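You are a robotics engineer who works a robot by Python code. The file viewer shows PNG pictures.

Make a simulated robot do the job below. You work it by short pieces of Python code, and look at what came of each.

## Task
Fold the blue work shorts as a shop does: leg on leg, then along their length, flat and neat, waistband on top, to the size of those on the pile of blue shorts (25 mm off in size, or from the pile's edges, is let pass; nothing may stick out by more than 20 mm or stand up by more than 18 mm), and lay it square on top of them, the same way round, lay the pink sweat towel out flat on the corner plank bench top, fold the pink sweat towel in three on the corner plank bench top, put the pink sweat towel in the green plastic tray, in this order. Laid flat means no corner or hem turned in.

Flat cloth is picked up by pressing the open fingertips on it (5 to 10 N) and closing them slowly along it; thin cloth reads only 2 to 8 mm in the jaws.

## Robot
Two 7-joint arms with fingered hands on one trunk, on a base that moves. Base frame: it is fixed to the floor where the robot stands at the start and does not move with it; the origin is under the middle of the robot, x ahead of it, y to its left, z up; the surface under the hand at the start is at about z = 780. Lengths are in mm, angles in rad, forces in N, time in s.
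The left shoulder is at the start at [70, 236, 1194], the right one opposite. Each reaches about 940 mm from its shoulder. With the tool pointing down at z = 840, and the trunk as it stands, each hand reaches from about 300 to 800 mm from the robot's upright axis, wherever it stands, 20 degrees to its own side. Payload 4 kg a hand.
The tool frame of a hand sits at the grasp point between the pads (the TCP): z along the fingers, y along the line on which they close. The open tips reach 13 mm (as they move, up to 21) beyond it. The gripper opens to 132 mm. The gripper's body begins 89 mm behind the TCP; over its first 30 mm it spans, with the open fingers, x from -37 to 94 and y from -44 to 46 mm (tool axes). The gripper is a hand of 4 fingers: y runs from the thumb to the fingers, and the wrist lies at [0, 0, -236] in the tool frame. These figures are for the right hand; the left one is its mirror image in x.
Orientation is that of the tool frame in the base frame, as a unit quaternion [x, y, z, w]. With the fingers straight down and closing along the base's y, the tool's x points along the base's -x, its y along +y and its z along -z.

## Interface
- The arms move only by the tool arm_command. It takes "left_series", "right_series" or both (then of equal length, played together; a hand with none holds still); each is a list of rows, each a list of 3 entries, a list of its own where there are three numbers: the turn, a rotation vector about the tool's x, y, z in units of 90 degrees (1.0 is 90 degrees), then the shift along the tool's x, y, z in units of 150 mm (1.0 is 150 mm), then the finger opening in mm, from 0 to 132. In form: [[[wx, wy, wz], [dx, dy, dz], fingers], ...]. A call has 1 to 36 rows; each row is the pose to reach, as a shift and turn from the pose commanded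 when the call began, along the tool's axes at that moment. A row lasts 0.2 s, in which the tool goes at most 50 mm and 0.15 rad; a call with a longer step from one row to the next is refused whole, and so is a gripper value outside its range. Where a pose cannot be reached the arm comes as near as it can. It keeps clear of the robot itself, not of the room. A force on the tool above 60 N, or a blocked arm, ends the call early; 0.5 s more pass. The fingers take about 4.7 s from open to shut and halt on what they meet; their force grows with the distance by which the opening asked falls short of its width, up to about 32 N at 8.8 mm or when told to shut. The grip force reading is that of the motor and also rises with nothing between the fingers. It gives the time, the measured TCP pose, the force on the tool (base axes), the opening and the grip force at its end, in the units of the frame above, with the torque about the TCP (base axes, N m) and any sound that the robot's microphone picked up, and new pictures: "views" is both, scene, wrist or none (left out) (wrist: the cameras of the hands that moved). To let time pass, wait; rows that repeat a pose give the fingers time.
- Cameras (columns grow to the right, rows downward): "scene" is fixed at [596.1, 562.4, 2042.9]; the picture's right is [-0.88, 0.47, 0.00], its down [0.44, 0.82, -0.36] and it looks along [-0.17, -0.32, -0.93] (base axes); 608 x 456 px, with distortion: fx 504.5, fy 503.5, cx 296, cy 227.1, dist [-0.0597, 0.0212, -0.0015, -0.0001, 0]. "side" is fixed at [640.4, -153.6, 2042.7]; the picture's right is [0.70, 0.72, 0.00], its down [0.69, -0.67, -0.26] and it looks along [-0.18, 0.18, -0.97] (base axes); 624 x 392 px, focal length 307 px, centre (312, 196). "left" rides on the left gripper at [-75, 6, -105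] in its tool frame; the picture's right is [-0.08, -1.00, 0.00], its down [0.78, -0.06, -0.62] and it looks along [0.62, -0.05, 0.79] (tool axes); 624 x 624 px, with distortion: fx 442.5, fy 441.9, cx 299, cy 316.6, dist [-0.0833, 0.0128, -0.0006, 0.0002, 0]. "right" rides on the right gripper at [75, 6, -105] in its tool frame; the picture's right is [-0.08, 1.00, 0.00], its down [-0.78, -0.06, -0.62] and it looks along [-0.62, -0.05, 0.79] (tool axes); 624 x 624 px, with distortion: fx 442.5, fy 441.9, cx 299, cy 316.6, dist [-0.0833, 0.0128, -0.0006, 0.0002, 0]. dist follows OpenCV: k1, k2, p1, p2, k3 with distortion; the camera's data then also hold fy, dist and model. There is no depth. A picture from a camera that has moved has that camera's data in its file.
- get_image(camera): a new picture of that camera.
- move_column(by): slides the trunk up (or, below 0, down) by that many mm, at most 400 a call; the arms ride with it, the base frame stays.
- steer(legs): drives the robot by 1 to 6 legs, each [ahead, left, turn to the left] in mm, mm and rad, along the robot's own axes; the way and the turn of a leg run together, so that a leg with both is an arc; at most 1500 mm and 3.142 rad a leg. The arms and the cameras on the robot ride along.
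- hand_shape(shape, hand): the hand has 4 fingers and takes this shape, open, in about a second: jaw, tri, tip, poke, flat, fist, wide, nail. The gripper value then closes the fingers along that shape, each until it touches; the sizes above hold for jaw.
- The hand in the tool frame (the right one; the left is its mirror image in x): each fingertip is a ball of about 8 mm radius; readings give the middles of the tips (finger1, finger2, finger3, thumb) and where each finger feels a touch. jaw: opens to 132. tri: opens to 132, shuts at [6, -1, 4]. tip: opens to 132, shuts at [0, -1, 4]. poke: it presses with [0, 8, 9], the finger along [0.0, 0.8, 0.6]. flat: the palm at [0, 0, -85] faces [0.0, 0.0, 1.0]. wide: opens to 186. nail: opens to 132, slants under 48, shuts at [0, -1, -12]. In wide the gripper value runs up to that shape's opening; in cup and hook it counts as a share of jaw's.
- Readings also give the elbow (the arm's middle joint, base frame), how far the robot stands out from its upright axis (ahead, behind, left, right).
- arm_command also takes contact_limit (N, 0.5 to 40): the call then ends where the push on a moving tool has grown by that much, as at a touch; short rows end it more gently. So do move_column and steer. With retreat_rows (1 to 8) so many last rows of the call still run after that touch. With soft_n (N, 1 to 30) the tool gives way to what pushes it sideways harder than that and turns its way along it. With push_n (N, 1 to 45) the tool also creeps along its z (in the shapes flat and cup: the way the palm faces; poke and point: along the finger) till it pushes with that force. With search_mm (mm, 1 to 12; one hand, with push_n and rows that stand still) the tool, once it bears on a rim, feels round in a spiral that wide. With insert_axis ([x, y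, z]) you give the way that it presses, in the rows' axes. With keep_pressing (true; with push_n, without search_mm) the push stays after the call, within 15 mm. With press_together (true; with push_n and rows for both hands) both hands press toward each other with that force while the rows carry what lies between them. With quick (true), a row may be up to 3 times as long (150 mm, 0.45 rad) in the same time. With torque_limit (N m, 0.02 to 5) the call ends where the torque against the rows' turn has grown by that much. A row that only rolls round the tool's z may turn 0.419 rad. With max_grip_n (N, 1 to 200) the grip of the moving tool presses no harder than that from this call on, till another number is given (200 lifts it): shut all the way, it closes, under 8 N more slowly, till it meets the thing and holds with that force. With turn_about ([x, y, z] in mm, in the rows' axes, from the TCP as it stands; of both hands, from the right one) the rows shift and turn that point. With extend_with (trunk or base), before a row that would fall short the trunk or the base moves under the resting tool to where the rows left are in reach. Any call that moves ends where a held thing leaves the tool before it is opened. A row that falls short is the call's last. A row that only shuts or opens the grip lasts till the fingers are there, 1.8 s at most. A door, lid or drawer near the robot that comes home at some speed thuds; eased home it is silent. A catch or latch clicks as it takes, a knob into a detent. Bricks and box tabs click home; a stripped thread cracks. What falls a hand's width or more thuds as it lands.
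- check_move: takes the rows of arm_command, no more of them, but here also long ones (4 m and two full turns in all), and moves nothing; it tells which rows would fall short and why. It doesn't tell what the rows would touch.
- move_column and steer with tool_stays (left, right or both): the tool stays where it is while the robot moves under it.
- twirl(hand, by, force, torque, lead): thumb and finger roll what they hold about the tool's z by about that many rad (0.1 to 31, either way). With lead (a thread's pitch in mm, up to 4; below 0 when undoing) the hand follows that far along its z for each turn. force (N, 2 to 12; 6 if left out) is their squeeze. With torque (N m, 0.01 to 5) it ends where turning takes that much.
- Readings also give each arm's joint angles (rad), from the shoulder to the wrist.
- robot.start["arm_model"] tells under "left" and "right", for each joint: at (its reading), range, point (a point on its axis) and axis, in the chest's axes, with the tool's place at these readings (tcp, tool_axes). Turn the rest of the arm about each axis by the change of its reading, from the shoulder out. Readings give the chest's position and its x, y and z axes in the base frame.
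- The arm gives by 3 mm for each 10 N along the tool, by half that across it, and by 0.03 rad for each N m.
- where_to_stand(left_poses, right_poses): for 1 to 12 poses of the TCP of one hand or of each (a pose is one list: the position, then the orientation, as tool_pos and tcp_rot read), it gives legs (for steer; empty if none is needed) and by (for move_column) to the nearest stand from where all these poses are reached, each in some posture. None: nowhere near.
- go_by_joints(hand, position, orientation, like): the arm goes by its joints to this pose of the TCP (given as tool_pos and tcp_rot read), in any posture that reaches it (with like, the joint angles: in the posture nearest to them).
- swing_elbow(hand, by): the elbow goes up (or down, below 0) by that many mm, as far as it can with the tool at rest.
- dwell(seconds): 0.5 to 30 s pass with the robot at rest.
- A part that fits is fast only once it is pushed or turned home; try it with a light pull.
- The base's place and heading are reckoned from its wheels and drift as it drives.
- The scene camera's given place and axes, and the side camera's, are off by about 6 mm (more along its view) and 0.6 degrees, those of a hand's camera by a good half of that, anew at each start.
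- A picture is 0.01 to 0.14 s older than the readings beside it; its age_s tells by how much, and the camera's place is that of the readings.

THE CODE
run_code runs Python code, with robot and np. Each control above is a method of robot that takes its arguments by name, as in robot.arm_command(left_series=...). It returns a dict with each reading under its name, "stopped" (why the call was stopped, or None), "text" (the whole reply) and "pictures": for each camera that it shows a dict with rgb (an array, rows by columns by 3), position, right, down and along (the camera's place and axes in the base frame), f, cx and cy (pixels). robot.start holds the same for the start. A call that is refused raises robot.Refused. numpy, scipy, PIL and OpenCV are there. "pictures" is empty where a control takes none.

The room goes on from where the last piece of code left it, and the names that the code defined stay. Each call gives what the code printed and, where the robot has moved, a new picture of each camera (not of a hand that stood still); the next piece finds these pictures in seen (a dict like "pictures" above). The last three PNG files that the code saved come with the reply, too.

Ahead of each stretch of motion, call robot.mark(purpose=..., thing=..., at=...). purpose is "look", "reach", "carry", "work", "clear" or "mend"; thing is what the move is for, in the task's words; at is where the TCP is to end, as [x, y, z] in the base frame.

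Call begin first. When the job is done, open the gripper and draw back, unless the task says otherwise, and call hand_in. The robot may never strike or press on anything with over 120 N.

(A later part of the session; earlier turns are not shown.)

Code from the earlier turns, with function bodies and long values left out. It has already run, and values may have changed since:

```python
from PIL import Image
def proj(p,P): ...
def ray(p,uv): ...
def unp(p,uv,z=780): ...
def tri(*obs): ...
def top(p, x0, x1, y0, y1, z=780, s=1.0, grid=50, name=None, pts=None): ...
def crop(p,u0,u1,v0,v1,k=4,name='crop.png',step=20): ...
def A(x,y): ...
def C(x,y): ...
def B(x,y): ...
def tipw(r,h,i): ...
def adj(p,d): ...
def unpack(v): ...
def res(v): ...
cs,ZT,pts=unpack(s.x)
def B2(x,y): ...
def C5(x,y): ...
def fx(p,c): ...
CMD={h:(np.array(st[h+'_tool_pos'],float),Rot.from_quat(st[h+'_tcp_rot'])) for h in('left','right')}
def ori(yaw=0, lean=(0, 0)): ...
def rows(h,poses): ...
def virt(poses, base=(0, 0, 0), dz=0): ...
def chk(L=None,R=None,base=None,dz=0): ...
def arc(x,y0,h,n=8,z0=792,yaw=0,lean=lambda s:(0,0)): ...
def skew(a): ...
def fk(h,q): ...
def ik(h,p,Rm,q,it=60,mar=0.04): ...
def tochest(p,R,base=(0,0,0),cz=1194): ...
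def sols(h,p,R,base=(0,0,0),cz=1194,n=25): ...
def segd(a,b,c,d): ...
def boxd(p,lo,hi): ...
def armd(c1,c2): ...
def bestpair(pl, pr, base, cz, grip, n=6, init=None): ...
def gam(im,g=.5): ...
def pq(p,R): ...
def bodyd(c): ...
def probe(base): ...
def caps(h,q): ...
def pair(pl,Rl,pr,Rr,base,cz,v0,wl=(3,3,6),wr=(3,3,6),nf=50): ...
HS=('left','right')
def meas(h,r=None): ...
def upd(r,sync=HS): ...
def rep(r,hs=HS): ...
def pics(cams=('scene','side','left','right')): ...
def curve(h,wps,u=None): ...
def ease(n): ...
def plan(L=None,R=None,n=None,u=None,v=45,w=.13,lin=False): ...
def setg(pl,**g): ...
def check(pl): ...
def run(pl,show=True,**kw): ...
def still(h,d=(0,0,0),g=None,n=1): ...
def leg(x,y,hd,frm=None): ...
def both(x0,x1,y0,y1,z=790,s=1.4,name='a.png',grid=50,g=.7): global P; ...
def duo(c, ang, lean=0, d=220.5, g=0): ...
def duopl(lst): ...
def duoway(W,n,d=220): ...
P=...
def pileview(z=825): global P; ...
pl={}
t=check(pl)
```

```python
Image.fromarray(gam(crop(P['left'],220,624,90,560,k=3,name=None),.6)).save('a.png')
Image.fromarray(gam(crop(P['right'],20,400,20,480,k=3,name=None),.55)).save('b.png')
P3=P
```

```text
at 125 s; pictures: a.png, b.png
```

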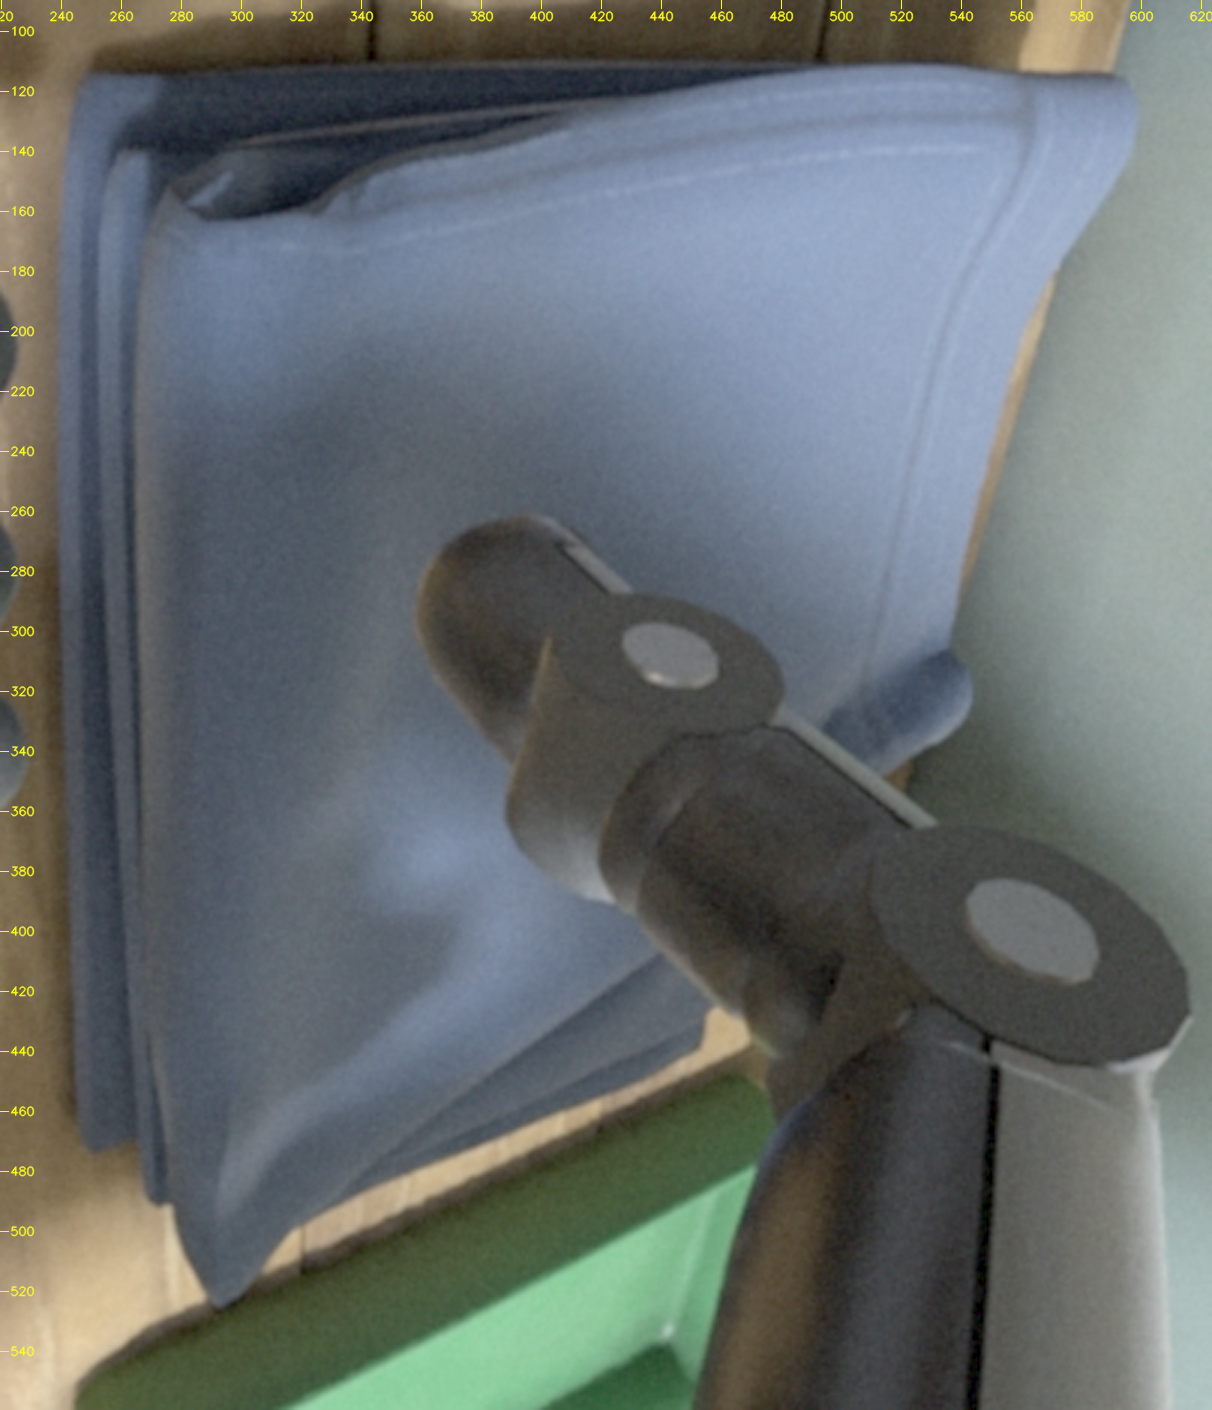

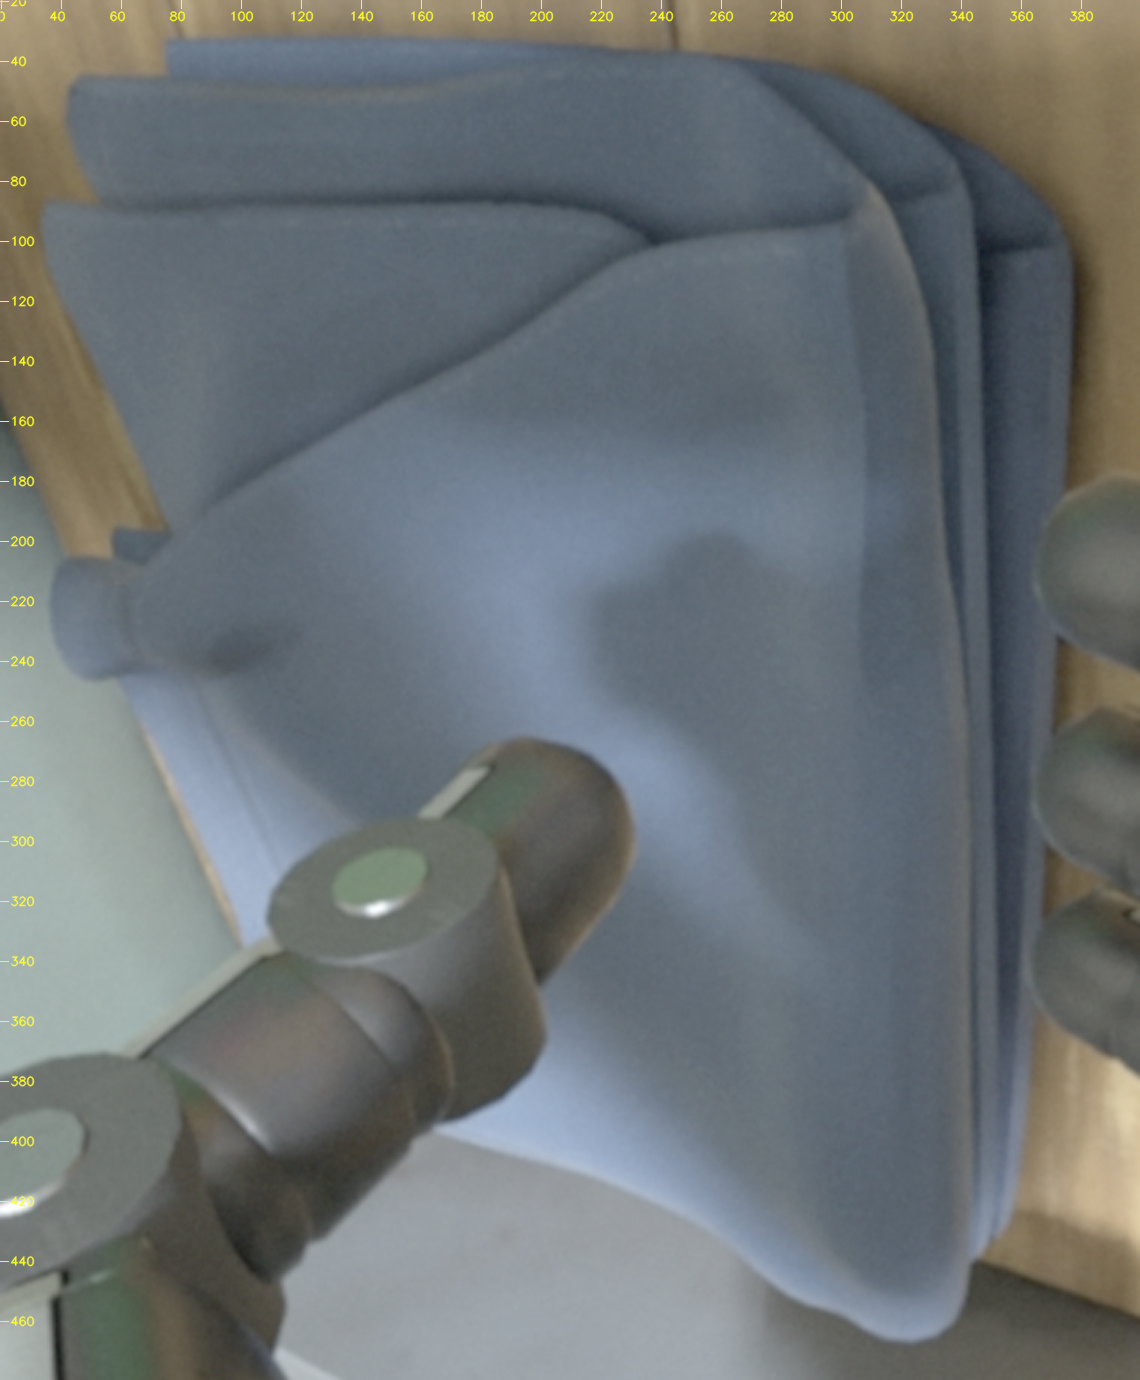

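```python
L_,R_=P3['left'],P3['right']
for n,a,b in[('lower fold outer',(250,473),(372,101)),('upper fold outer',(272,490),(340,83)),('mine fold outer',(293,525),(303,92)),('mine fold seam end',(290,163),(320,466)),('roll',(543,320),(38,225)),('hem low',(455,438),(75,33))]:
    X,e=tri((L_,a),(R_,b)); print(n,X.round(1),e)
# heights along the waist edge, taking its y from the scene camera
def zaty(p,uv,y):
    d=ray(p,uv); t=(y-p['position'][1])/d[:,1]; return (p['position']+d*t[:,None]).round()
print(zaty(L_,[(598,128),(585,160),(565,200),(548,260),(538,300),(543,320)],647))
print(zaty(R_,[(38,225),(62,248),(85,300),(57,197)],647))
def zatx(p,uv,x):
    d=ray(p,uv); t=(x-p['position'][0])/d[:,0]; return (p['position']+d*t[:,None]).round()
print(zatx(R_,[(320,466),(285,453),(255,428),(200,407),(170,398)],-360))
print(L_['position'],R_['position'])
```

```text
lower fold outer [-95.9 376.1 786.4] [0.3, 0.3]
upper fold outer [-84.3 388.  802.4] [0.4, 0.4]
mine fold outer [-81.2 389.2 839.1] [0.0, 0.0]
mine fold seam end [-356.7  389.5  846. ] [2.9, 2.9]
roll [-190.9  662.5  832.8] [0.4, 0.4]
hem low [-53.7 590.4 804.6] [11.9, 11.9]
[[-364.  647.  841.]
 [-340.  647.  838.]
 [-307.  647.  830.]
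 [-254.  647.  829.]
 [-215.  647.  831.]
 [-199.  647.  841.]]
[[-185.  647.  841.]
 [-213.  647.  830.]
 [-270.  647.  830.]
 [-171.  647.  815.]]
[[-360.  393.  845.]
 [-360.  425.  846.]
 [-360.  463.  835.]
 [-360.  525.  836.]
 [-360.  560.  840.]]
[-394.2  288.5 1034.2] [ -41.4  289.7 1024.7]
at 125 s; pictures: none, as the robot has not moved
```

```python
robot.mark(purpose='work',thing='blue work shorts',at=[-112,404,840])
RL=ori(180,(-4,0)); RR=ori(180,(0,0))
pl=setg(plan(L=[((-334,395,915),ori(180,(-6,10)),18),((-333,414,858),RL,18)],R=[((-114,395,915),ori(180,(0,10)),18),((-112,414,858),RR,18)],n=8),left=18,right=18)
t=check(pl); print(t)
if 'every row' in t:
    r=run(pl)
    r=run({h:still(h,(0,0,-5))+still(h,(0,0,-10),n=6) for h in HS},push_n=8)
    r=run({h:sum([still(h,(0,-9*s,0)) for s in ease(5)],[])+still(h,(0,-9,0),n=2) for h in HS},push_n=8)
    pileview()
```

```text
every row is in reach
t 127.5 stopped None base [-223.1, -40.6, 1.554] chest z 1269.9
  left [-333.8, 413.1, 857.5] z [-0.07  0.   -1.  ] y [-0. -1.  0.] F [-0.3, 0.0, 0.5] w 16.3 gf 0.0 q [1.836, 0.319, -2.253, 1.939, -0.998, 0.03, -0.017]
  right [-112.8, 413.0, 857.2] z [ 0.  0. -1.] y [ 0. -1. -0.] F [-0.1, -0.6, 0.0] w 18.0 gf 0.0 q [1.751, 0.384, -2.131, 1.922, -1.054, -0.01, -0.096]
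   ! left joints allow a turn about the tool's z of: [2.967, -3.142]
   ! right joints allow a turn about the tool's z of: [3.142, -2.967]
t 129.5 stopped None base [-223.1, -40.6, 1.554] chest z 1270.0
  left [-334.0, 413.1, 837.4] z [-0.07  0.   -1.  ] y [-0. -1. -0.] F [0.2, 0.0, 5.8] w 18.4 gf 0.1 q [1.791, 0.309, -2.269, 1.906, -0.981, 0.0, -0.037]
  right [-112.9, 413.5, 836.5] z [ 0.  0. -1.] y [-0. -1. -0.] F [0.4, -0.9, 4.8] w 17.7 gf 0.1 q [1.705, 0.372, -2.147, 1.885, -1.031, -0.044, -0.117]
   ! left_mean force: [0.17, -0.36, 3.79]
   ! right_mean force: [0.12, -0.9, 3.24]
   ! left joints allow a turn about the tool's z of: [2.967, -3.142]
   ! right joints allow a turn about the tool's z of: [3.142, -2.967]
t 131.5 stopped None base [-223.1, -40.5, 1.554] chest z 1270.0
  left [-334.0, 406.4, 836.1] z [-0.07  0.01 -1.  ] y [-0.   -1.   -0.01] F [0.5, 2.2, 6.6] w 19.7 gf 0.0 q [1.789, 0.314, -2.267, 1.932, -0.983, -0.023, -0.017]
  right [-113.0, 406.9, 835.7] z [ 0.    0.01 -1.  ] y [-0.   -1.   -0.01] F [-0.2, 2.7, 6.2] w 18.7 gf 0.1 q [1.703, 0.377, -2.147, 1.915, -1.031, -0.07, -0.096]
   ! left_mean force: [0.54, 2.49, 6.74]
   ! right_mean force: [0.19, 3.01, 7.39]
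   ! left joints allow a turn about the tool's z of: [2.967, -3.142]
   ! right joints allow a turn about the tool's z of: [3.142, -2.967]
at 132 s; pictures: scene, right, left, side, a.png
```

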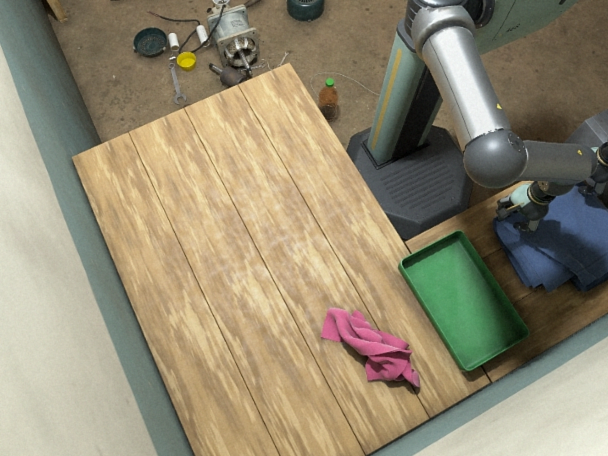

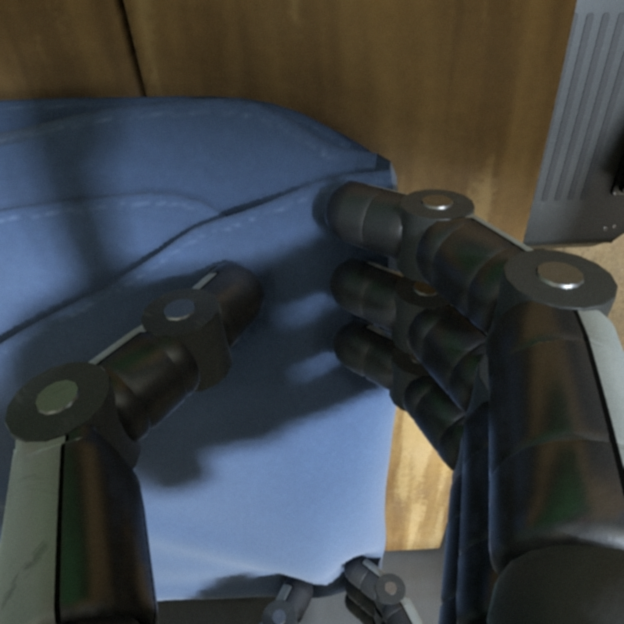

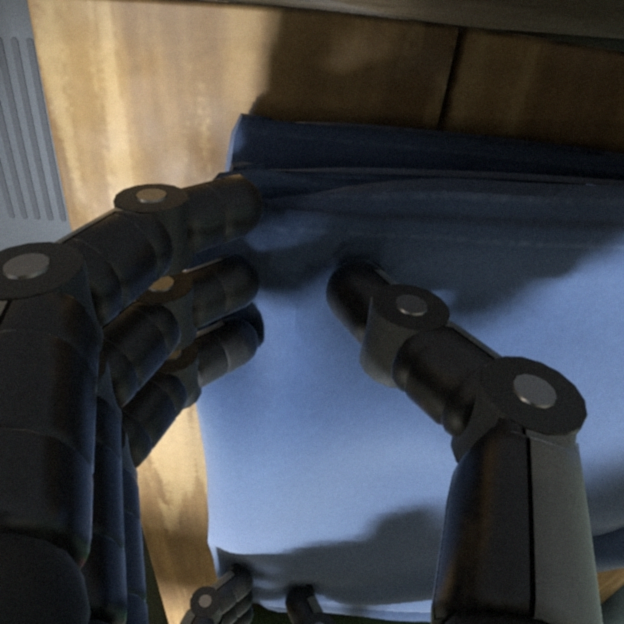

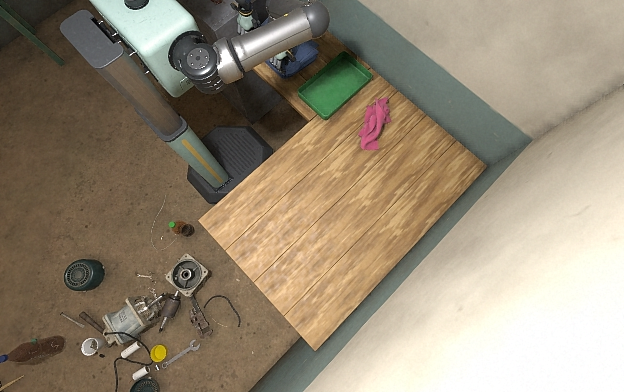

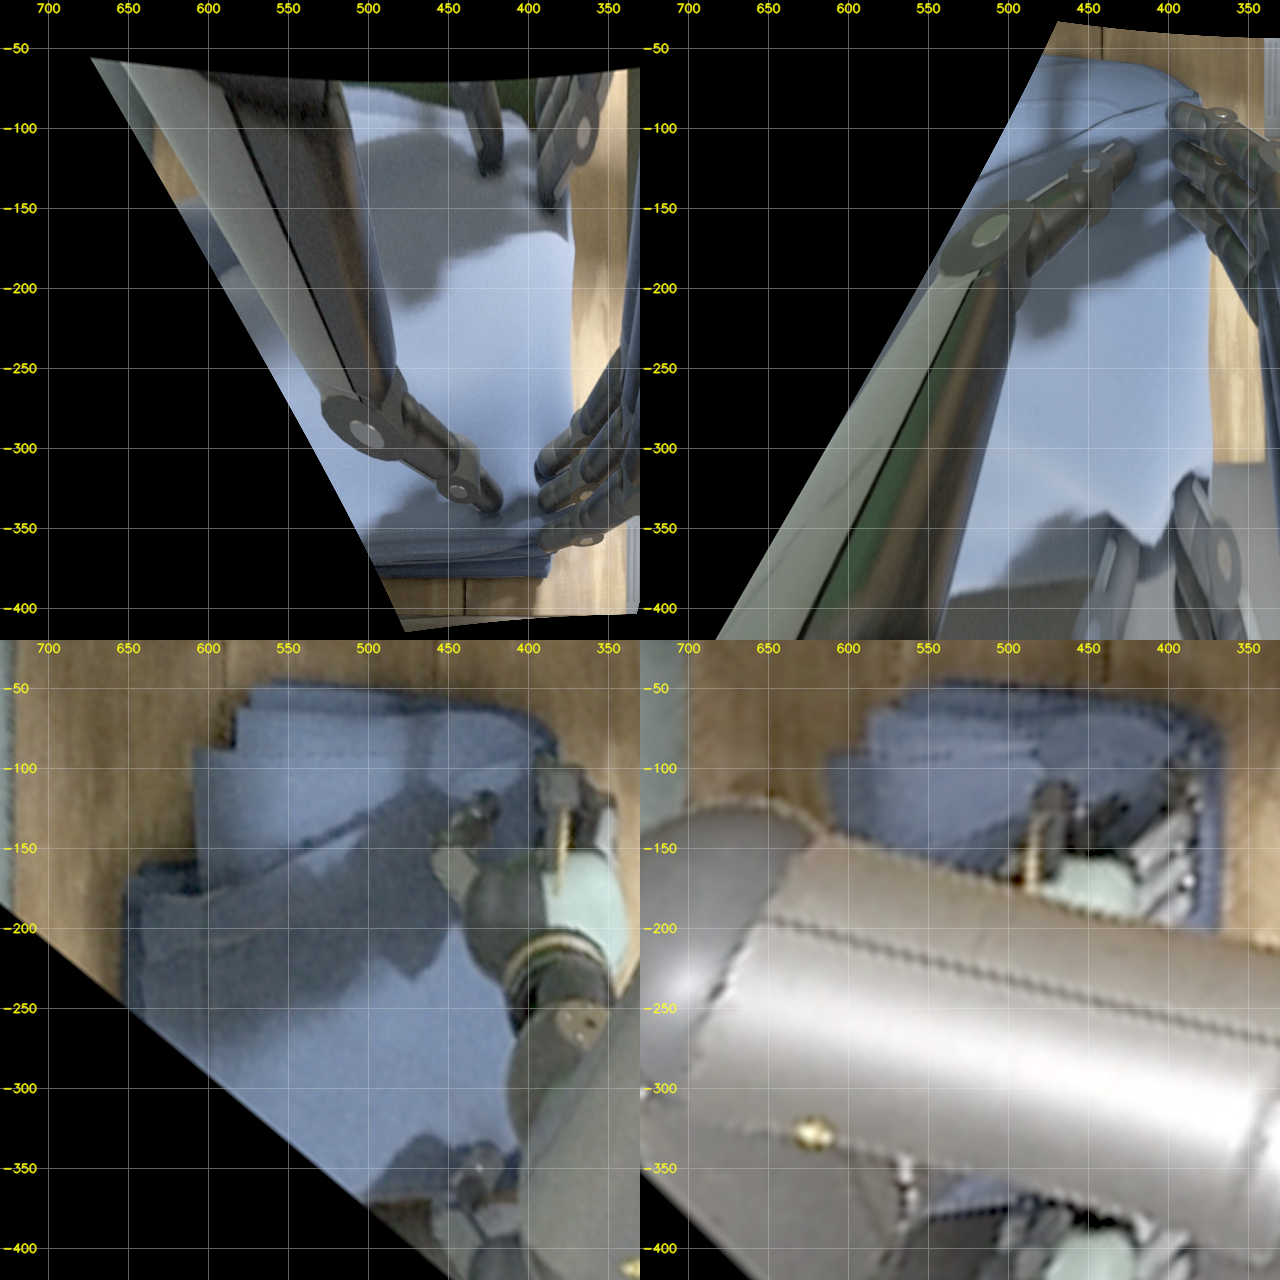

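```python
robot.mark(purpose='clear',thing='blue work shorts',at=[-116,380,950])
pl=plan(L=[((-334,409,842),RL,19),((-334,400,885),ori(180,(-4,8)),30),((-334,380,950),ori(180,(-4,20)),50)],R=[((-113,409,842),RR,19),((-114,400,885),ori(180,(0,8)),30),((-116,380,950),ori(180,(0,20)),50)],n=10,u=[0,.15,.55,1])
r=run(pl); pileview(830); P4=P
```

```text
t 134.2 stopped None base [-223.1, -40.6, 1.554] chest z 1270.7
  left [-334.0, 379.2, 948.0] z [-0.07  0.33 -0.94] y [-0.01 -0.94 -0.33] F [0.0, -0.5, -0.8] w 47.3 gf 0.1 q [1.997, 0.326, -2.11, 2.377, -1.218, -0.274, 0.419]
  right [-115.3, 379.4, 947.1] z [-0.01  0.33 -0.94] y [ 0.   -0.94 -0.33] F [0.2, -0.3, -0.1] w 48.6 gf 0.0 q [1.939, 0.384, -2.053, 2.367, -1.201, -0.316, 0.33]
   ! left joints allow a turn about the tool's z of: [3.491, -2.618]
   ! right joints allow a turn about the tool's z of: [2.618, -3.316]
at 134 s; pictures: scene, right, left, side, a.png
```

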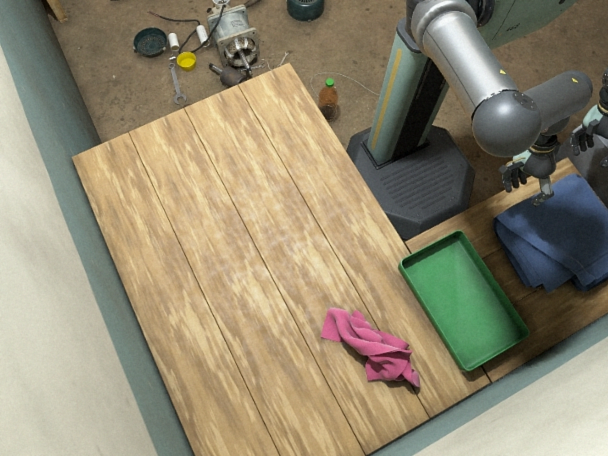

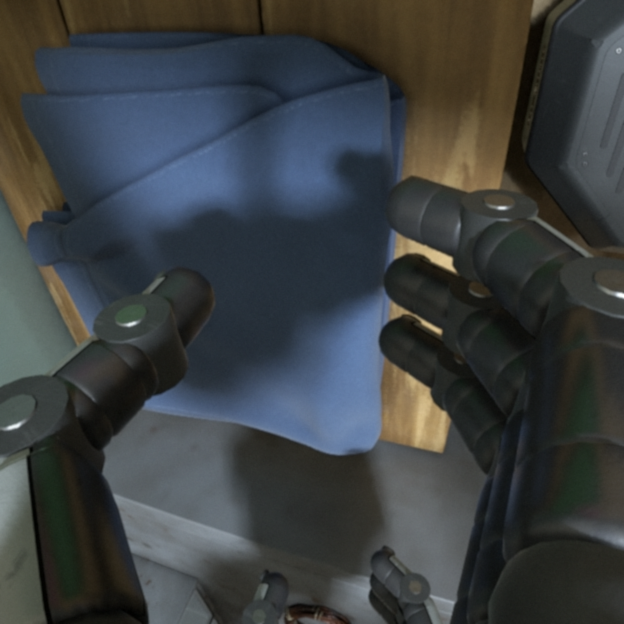

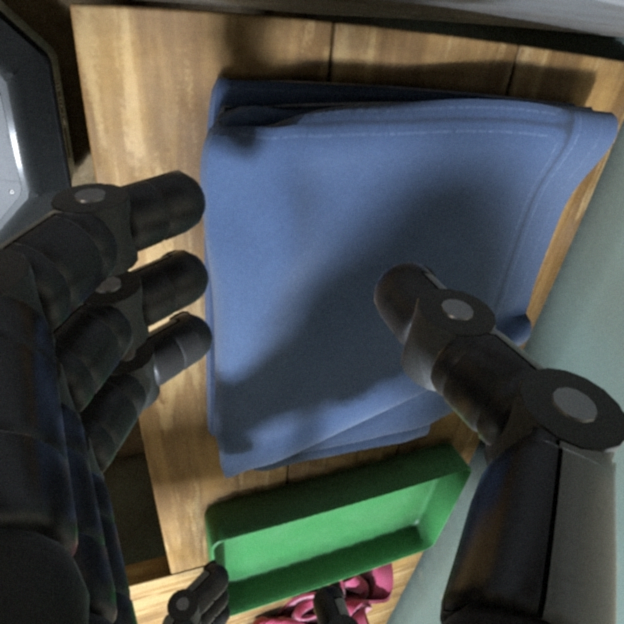

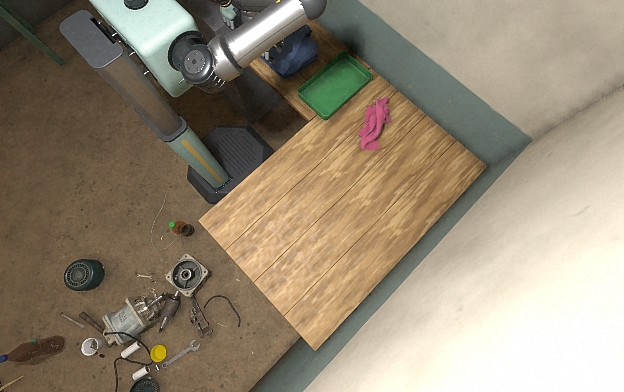

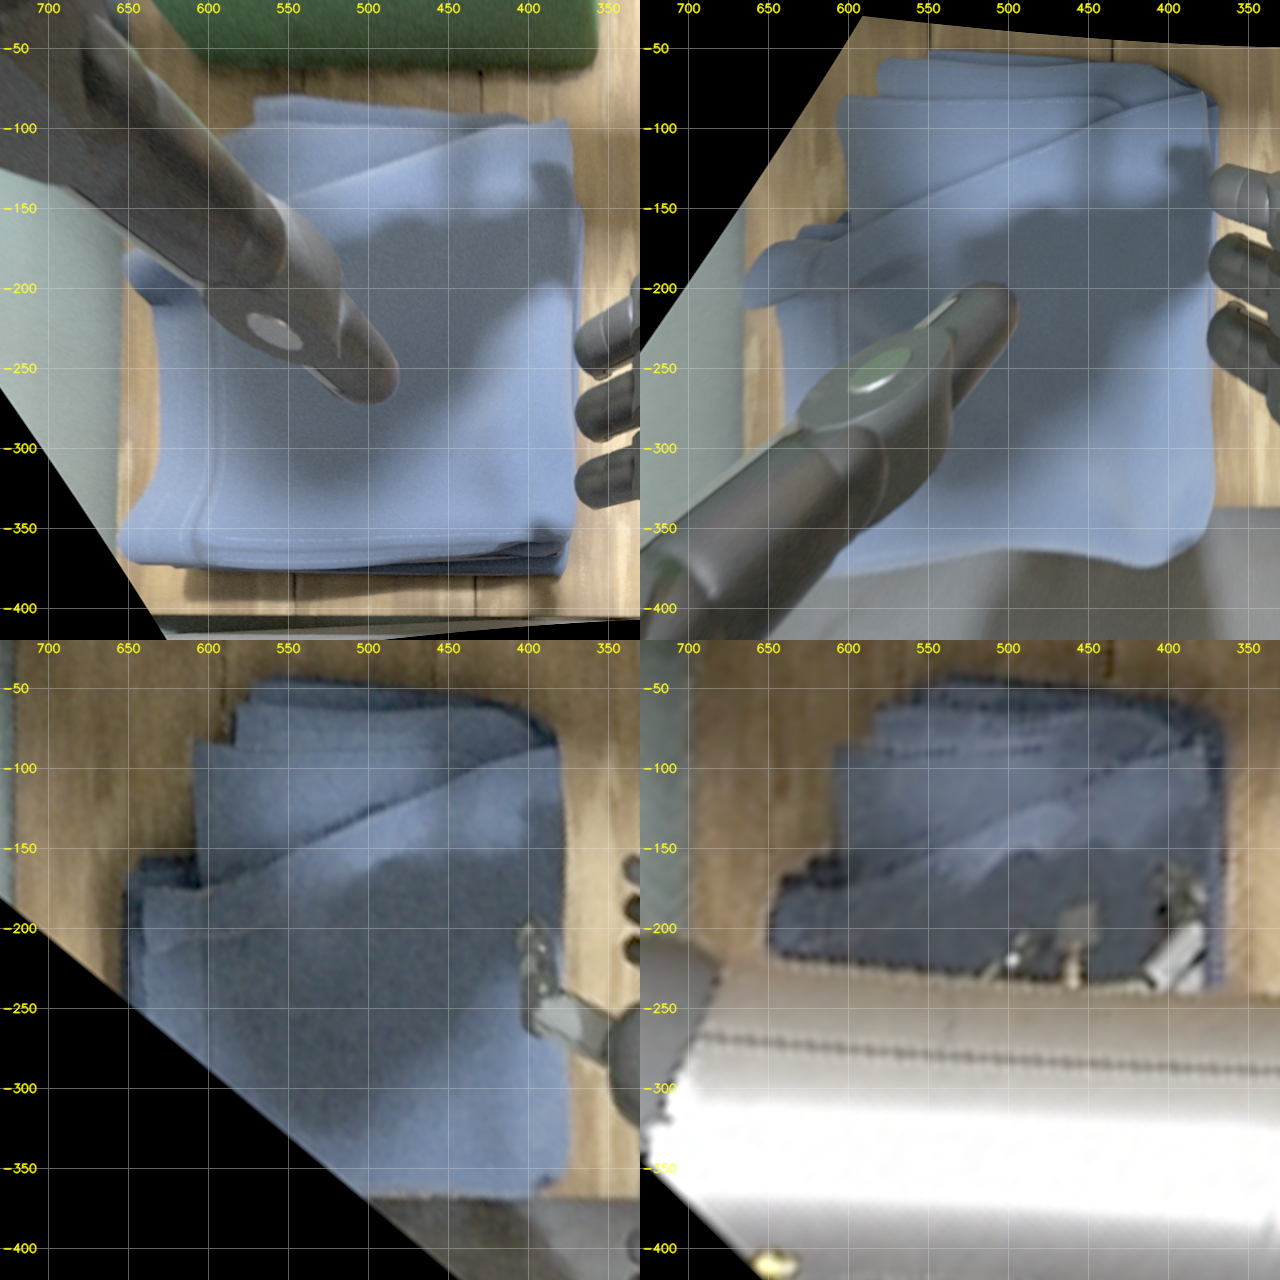

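```python
robot.mark(purpose='work',thing='blue work shorts',at=[-195,612,835])
RL=ori(180,(-6,0))
pl=plan(L=[((-345,540,925),ori(180,(-6,8)),18),((-352,608,885),RL,18),((-353,612,852),RL,18)],R=[((-170,540,925),ori(180,(-4,8)),18),((-210,608,885),RL,18),((-212,612,852),RL,18)],n=12,u=[0,.5,.83,1])
t=check(pl); print(t)
if 'every row' in t:
    r=run(pl)
    pl={'left':still('left',(0,0,-6))+still('left',(0,0,-12),n=11),
        'right':still('right',(2,0,-5))+still('right',(5,0,-10))+sum([still('right',(5+13*s,0,-11)) for s in ease(6)],[])+still('right',(18,0,-11),n=4)}
    r=run(pl,push_n=6)
    robot.mark(purpose='clear',thing='blue work shorts',at=[-116,420,990])
    pl=plan(L=[(CMD['left'][0]+[0,0,30],RL,18),((-345,560,930),ori(180,(-4,5)),40),((-334,430,990),ori(180,(0,10)),60)],R=[(CMD['right'][0]+[0,0,30],RL,18),((-170,560,930),ori(180,(-2,5)),40),((-116,430,990),ori(180,(0,10)),60)],n=13,u=[0,.15,.5,1])
    r=run(pl); pileview(826); P5=P
```

```text
every row is in reach
t 137.9 stopped None base [-223.1, -40.6, 1.554] chest z 1270.7
  left [-354.7, 611.6, 849.0] z [-0.1  -0.01 -0.99] y [ 0.   -1.    0.01] F [-0.4, 0.0, 0.5] w 17.3 gf 0.0 q [1.609, 0.117, -2.147, 0.951, -1.201, 0.29, -0.677]
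  right [-211.7, 610.4, 846.9] z [-0.1  -0.01 -0.99] y [ 0.   -1.    0.01] F [-0.1, -0.5, 0.1] w 17.0 gf 0.0 q [1.585, -0.091, -2.187, 0.805, -1.014, 0.489, -0.555]
   ! left joints allow a turn about the tool's z of: [0.175, -3.84]
   ! right joints allow a turn about the tool's z of: [0.175, -2.793]
t 140.8 stopped None base [-223.1, -40.6, 1.554] chest z 1270.7
  left [-353.7, 611.2, 836.6] z [-0.1  -0.01 -0.99] y [ 0.   -1.    0.01] F [2.1, 0.2, 4.5] w 18.0 gf 0.0 q [1.583, 0.105, -2.154, 0.92, -1.182, 0.291, -0.684]
  right [-196.0, 610.5, 835.5] z [-0.11 -0.01 -0.99] y [ 0.   -1.    0.01] F [-3.5, 0.9, 5.8] w 18.4 gf 0.0 q [1.569, -0.056, -2.19, 0.822, -0.995, 0.471, -0.571]
   ! left_mean force: [2.01, 0.28, 5.23]
   ! right_mean force: [-3.79, 0.69, 6.29]
   ! left joints allow a turn about the tool's z of: [2.618, -3.84]
   ! right joints allow a turn about the tool's z of: [4.189, -2.793]
t 144.6 stopped None base [-223.1, -40.6, 1.554] chest z 1270.5
  left [-332.2, 428.6, 986.0] z [-0.01  0.18 -0.98] y [ 0.   -0.98 -0.18] F [-0.2, -0.2, -0.5] w 58.5 gf 0.1 q [1.998, 0.501, -1.99, 2.154, -1.218, 0.021, 0.058]
  right [-114.8, 428.8, 987.7] z [ 0.    0.17 -0.99] y [-0.   -0.99 -0.17] F [0.1, -0.4, 0.0] w 58.8 gf 0.1 q [1.97, 0.461, -1.95, 2.117, -1.234, 0.031, 0.04]
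   ! left joints allow a turn about the tool's z of: [3.142, -2.967]
   ! right joints allow a turn about the tool's z of: [2.967, -3.142]
at 145 s; pictures: scene, right, left, side, a.png
```

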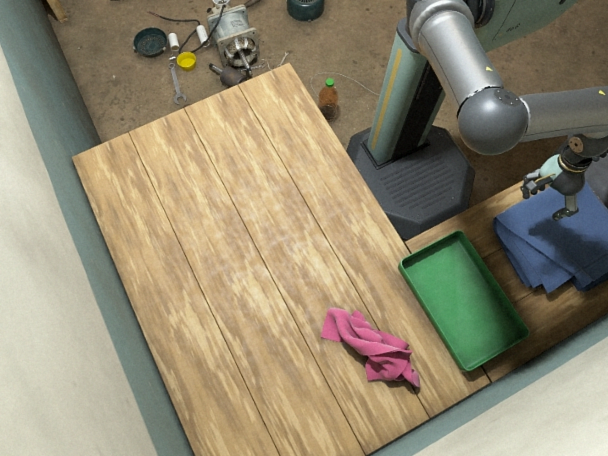

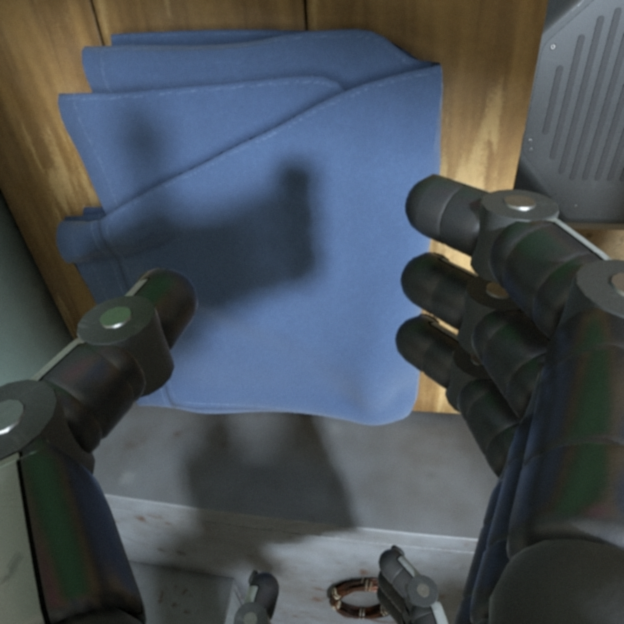

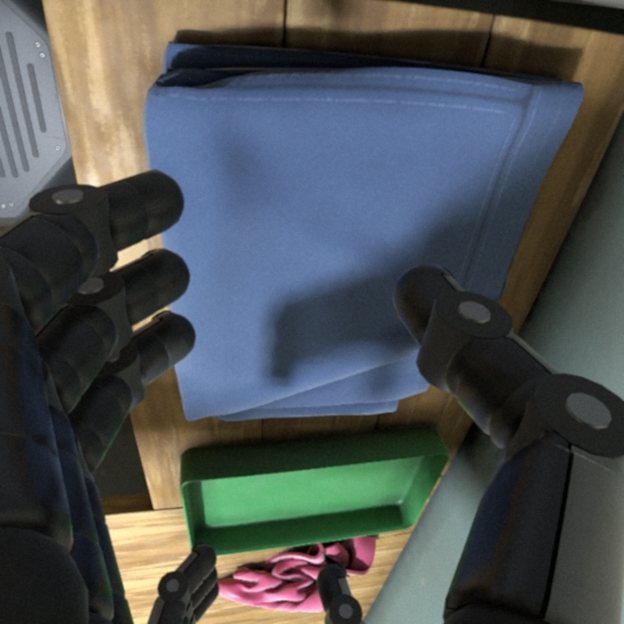

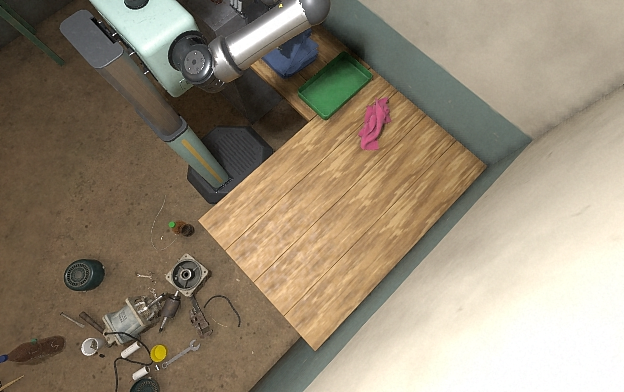

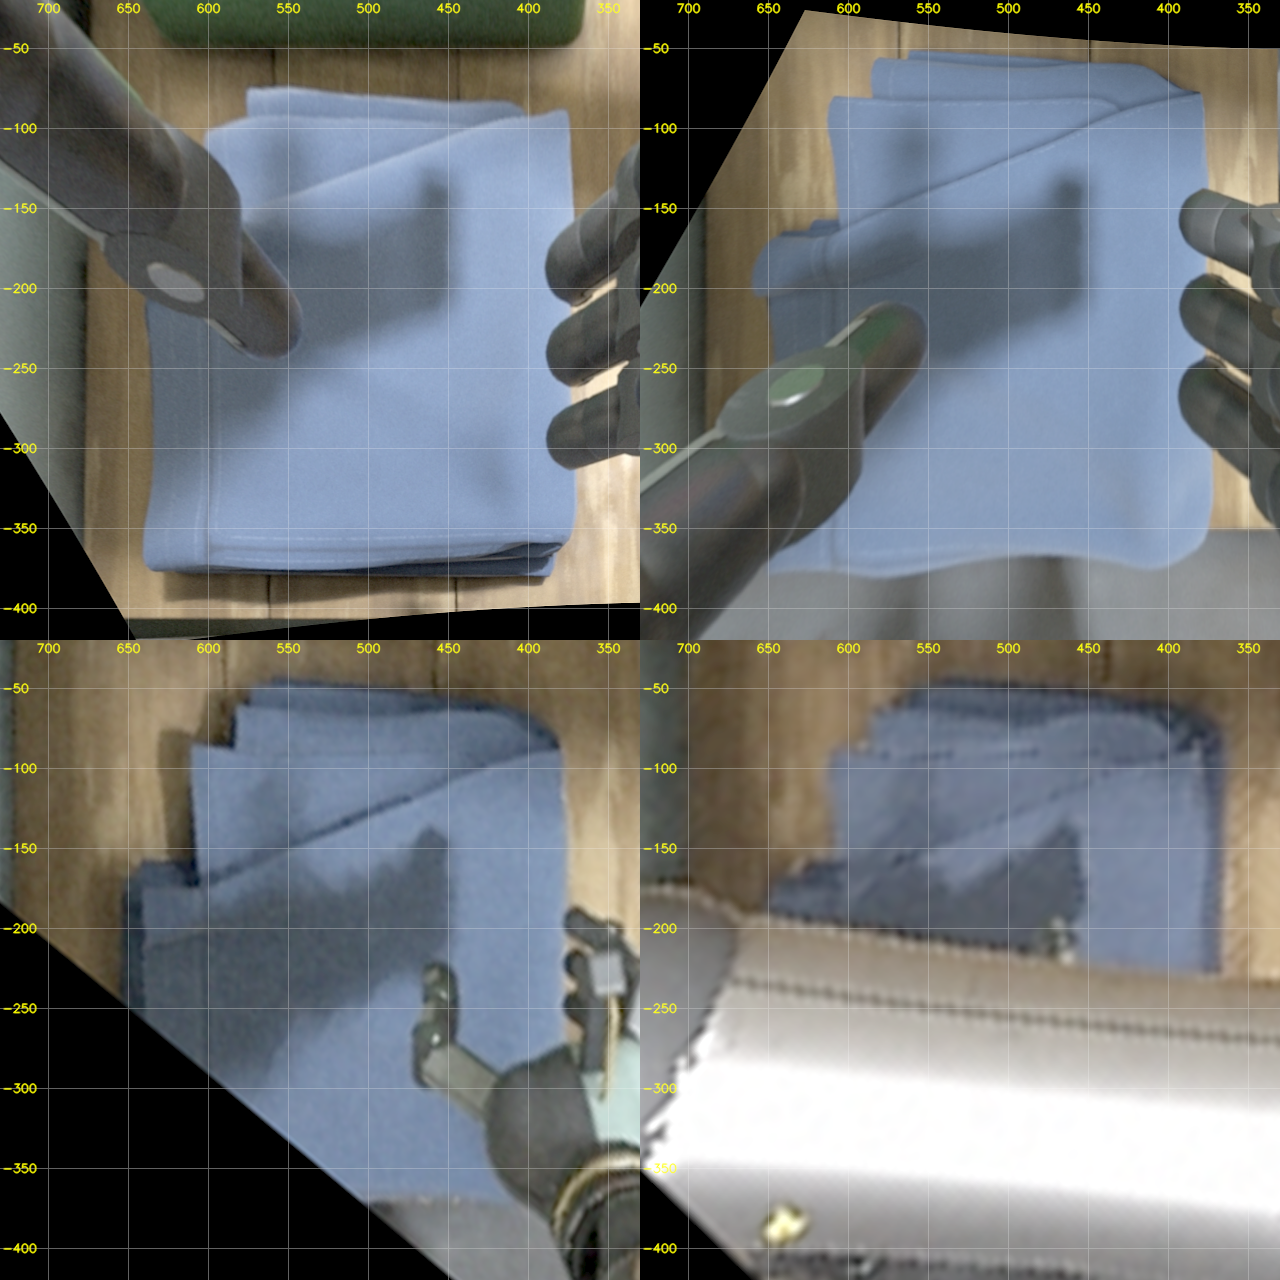

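```python
def avg(c,n=6):
    ims=[robot.get_image(camera=c)['pictures'][c] for _ in range(n)]
    p=dict(fx(ims[0],c)); p['rgb']=np.mean([i['rgb'] for i in ims],0).astype(np.uint8); return p
SA=avg('scene'); SB=avg('side')
a=top(SA,240,500,350,700,z=790,s=2.4,grid=50,name=None); b=top(SB,240,500,350,700,z=790,s=2.4,grid=50,name=None); c=top(cs['left'],240,500,350,700,z=790,s=2.4,grid=50,name=None); d=top(P5['left'],240,500,350,700,z=790,s=2.4,grid=50,name=None)
Image.fromarray(np.vstack([np.hstack([a,b]),np.hstack([c,d])])).save('a.png')
crop(SA,310,430,295,400,k=9,name='b.png');
```

```text
at 145 s; pictures: a.png, b.png
```

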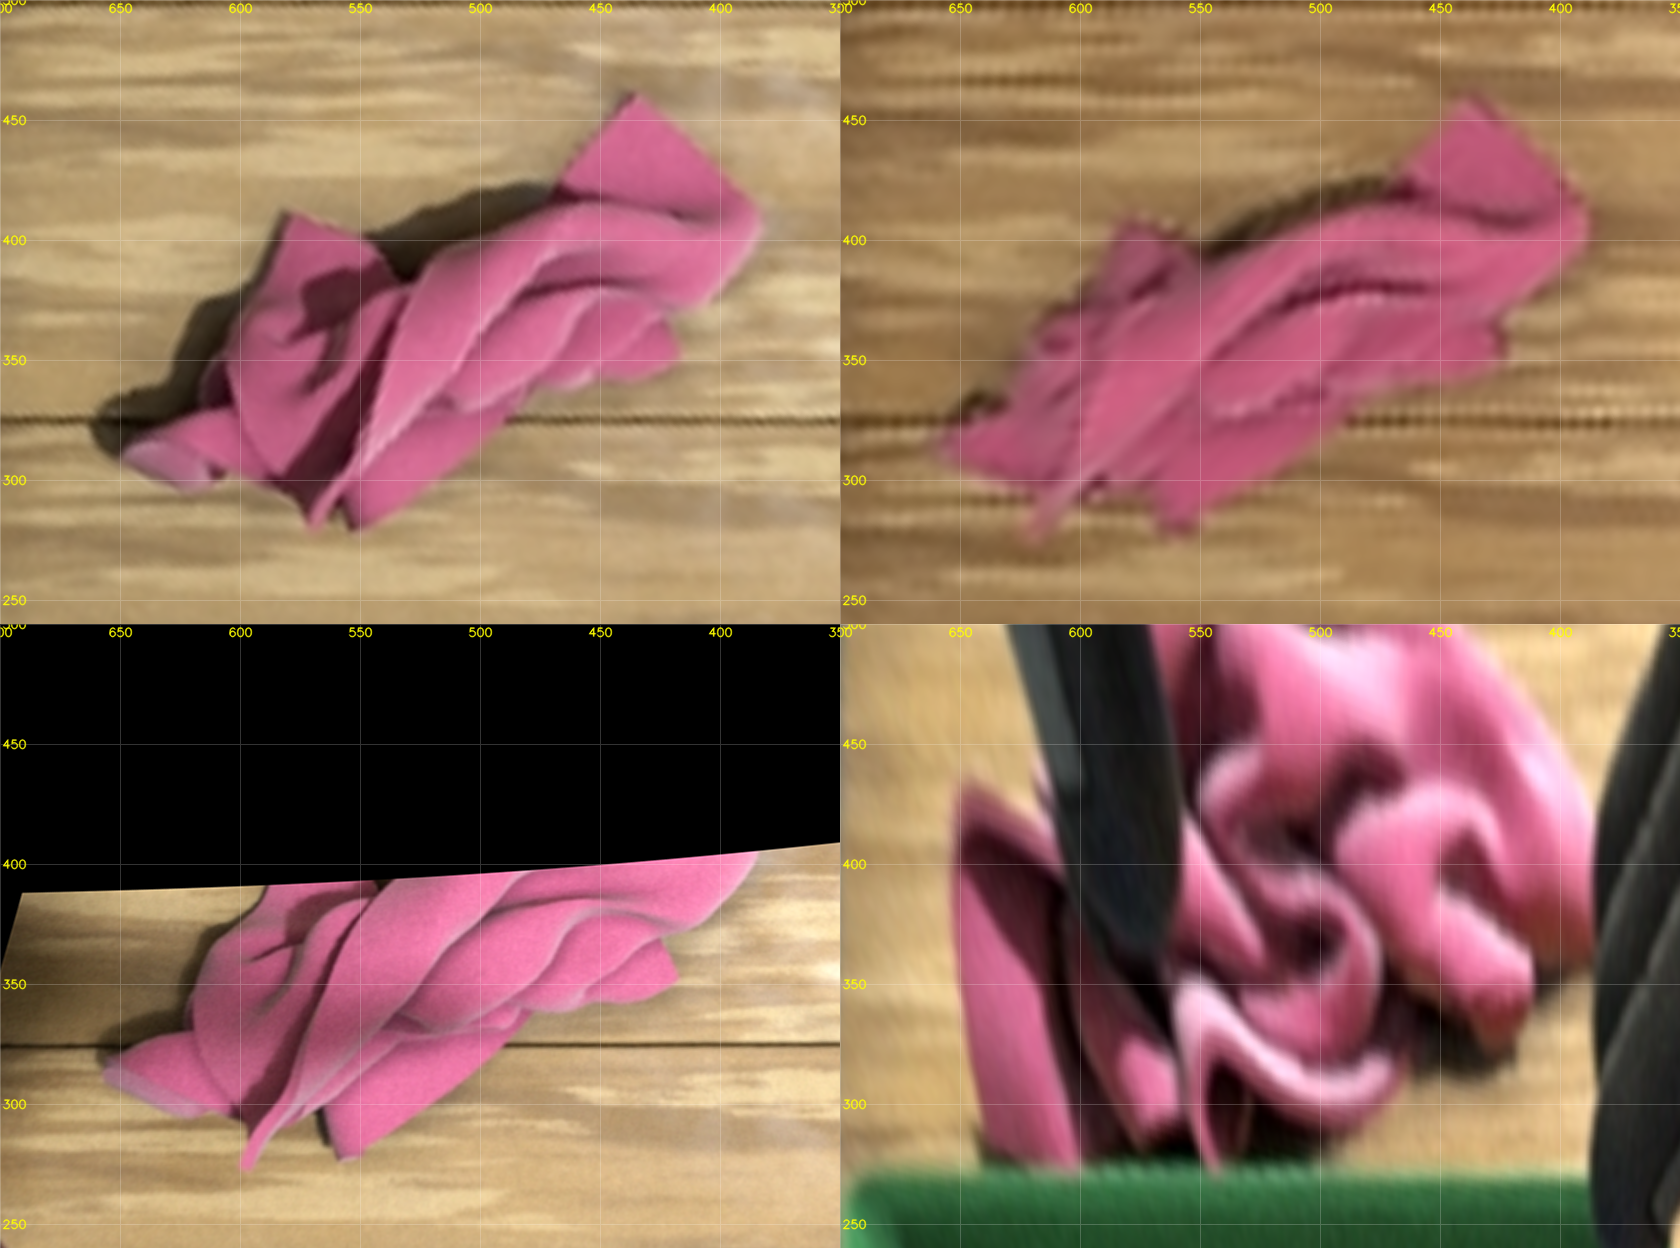

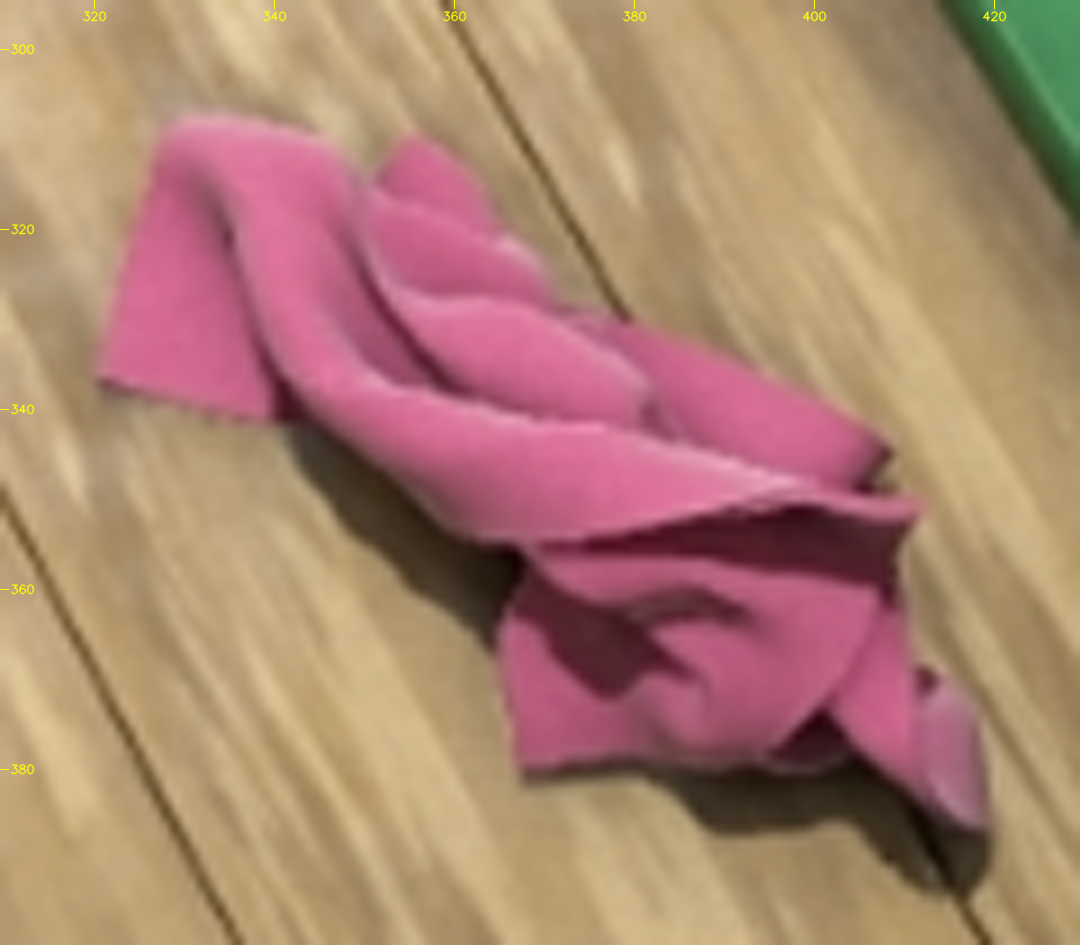

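```python
robot.mark(purpose='reach',thing='pink sweat towel',at=[440,435,900])
l1=leg(-130,0,60); l2=leg(20,150,22,frm=[-130,0,np.radians(60)])
r=upd(robot.steer(legs=[l1,l2])); rep(r)
P=pics()
top(P['left'],240,500,350,700,z=790,s=3.2,grid=50,name='a.png');
```

```text
t 148.7 stopped None base [26.6, 153.7, 0.382] chest z 1270.5
  left [412.9, 439.4, 985.1] z [ 0.16  0.07 -0.98] y [-0.91 -0.39 -0.18] F [-0.6, 0.3, -0.6] w 58.5 gf 0.2 q [1.998, 0.506, -1.991, 2.155, -1.215, 0.019, 0.054]
  right [498.3, 238.5, 986.9] z [ 0.16  0.06 -0.99] y [-0.91 -0.38 -0.17] F [-0.6, -0.5, -0.2] w 58.8 gf 0.1 q [1.97, 0.461, -1.95, 2.115, -1.232, 0.031, 0.038]
at 149 s; pictures: scene, right, left, side, a.png
```

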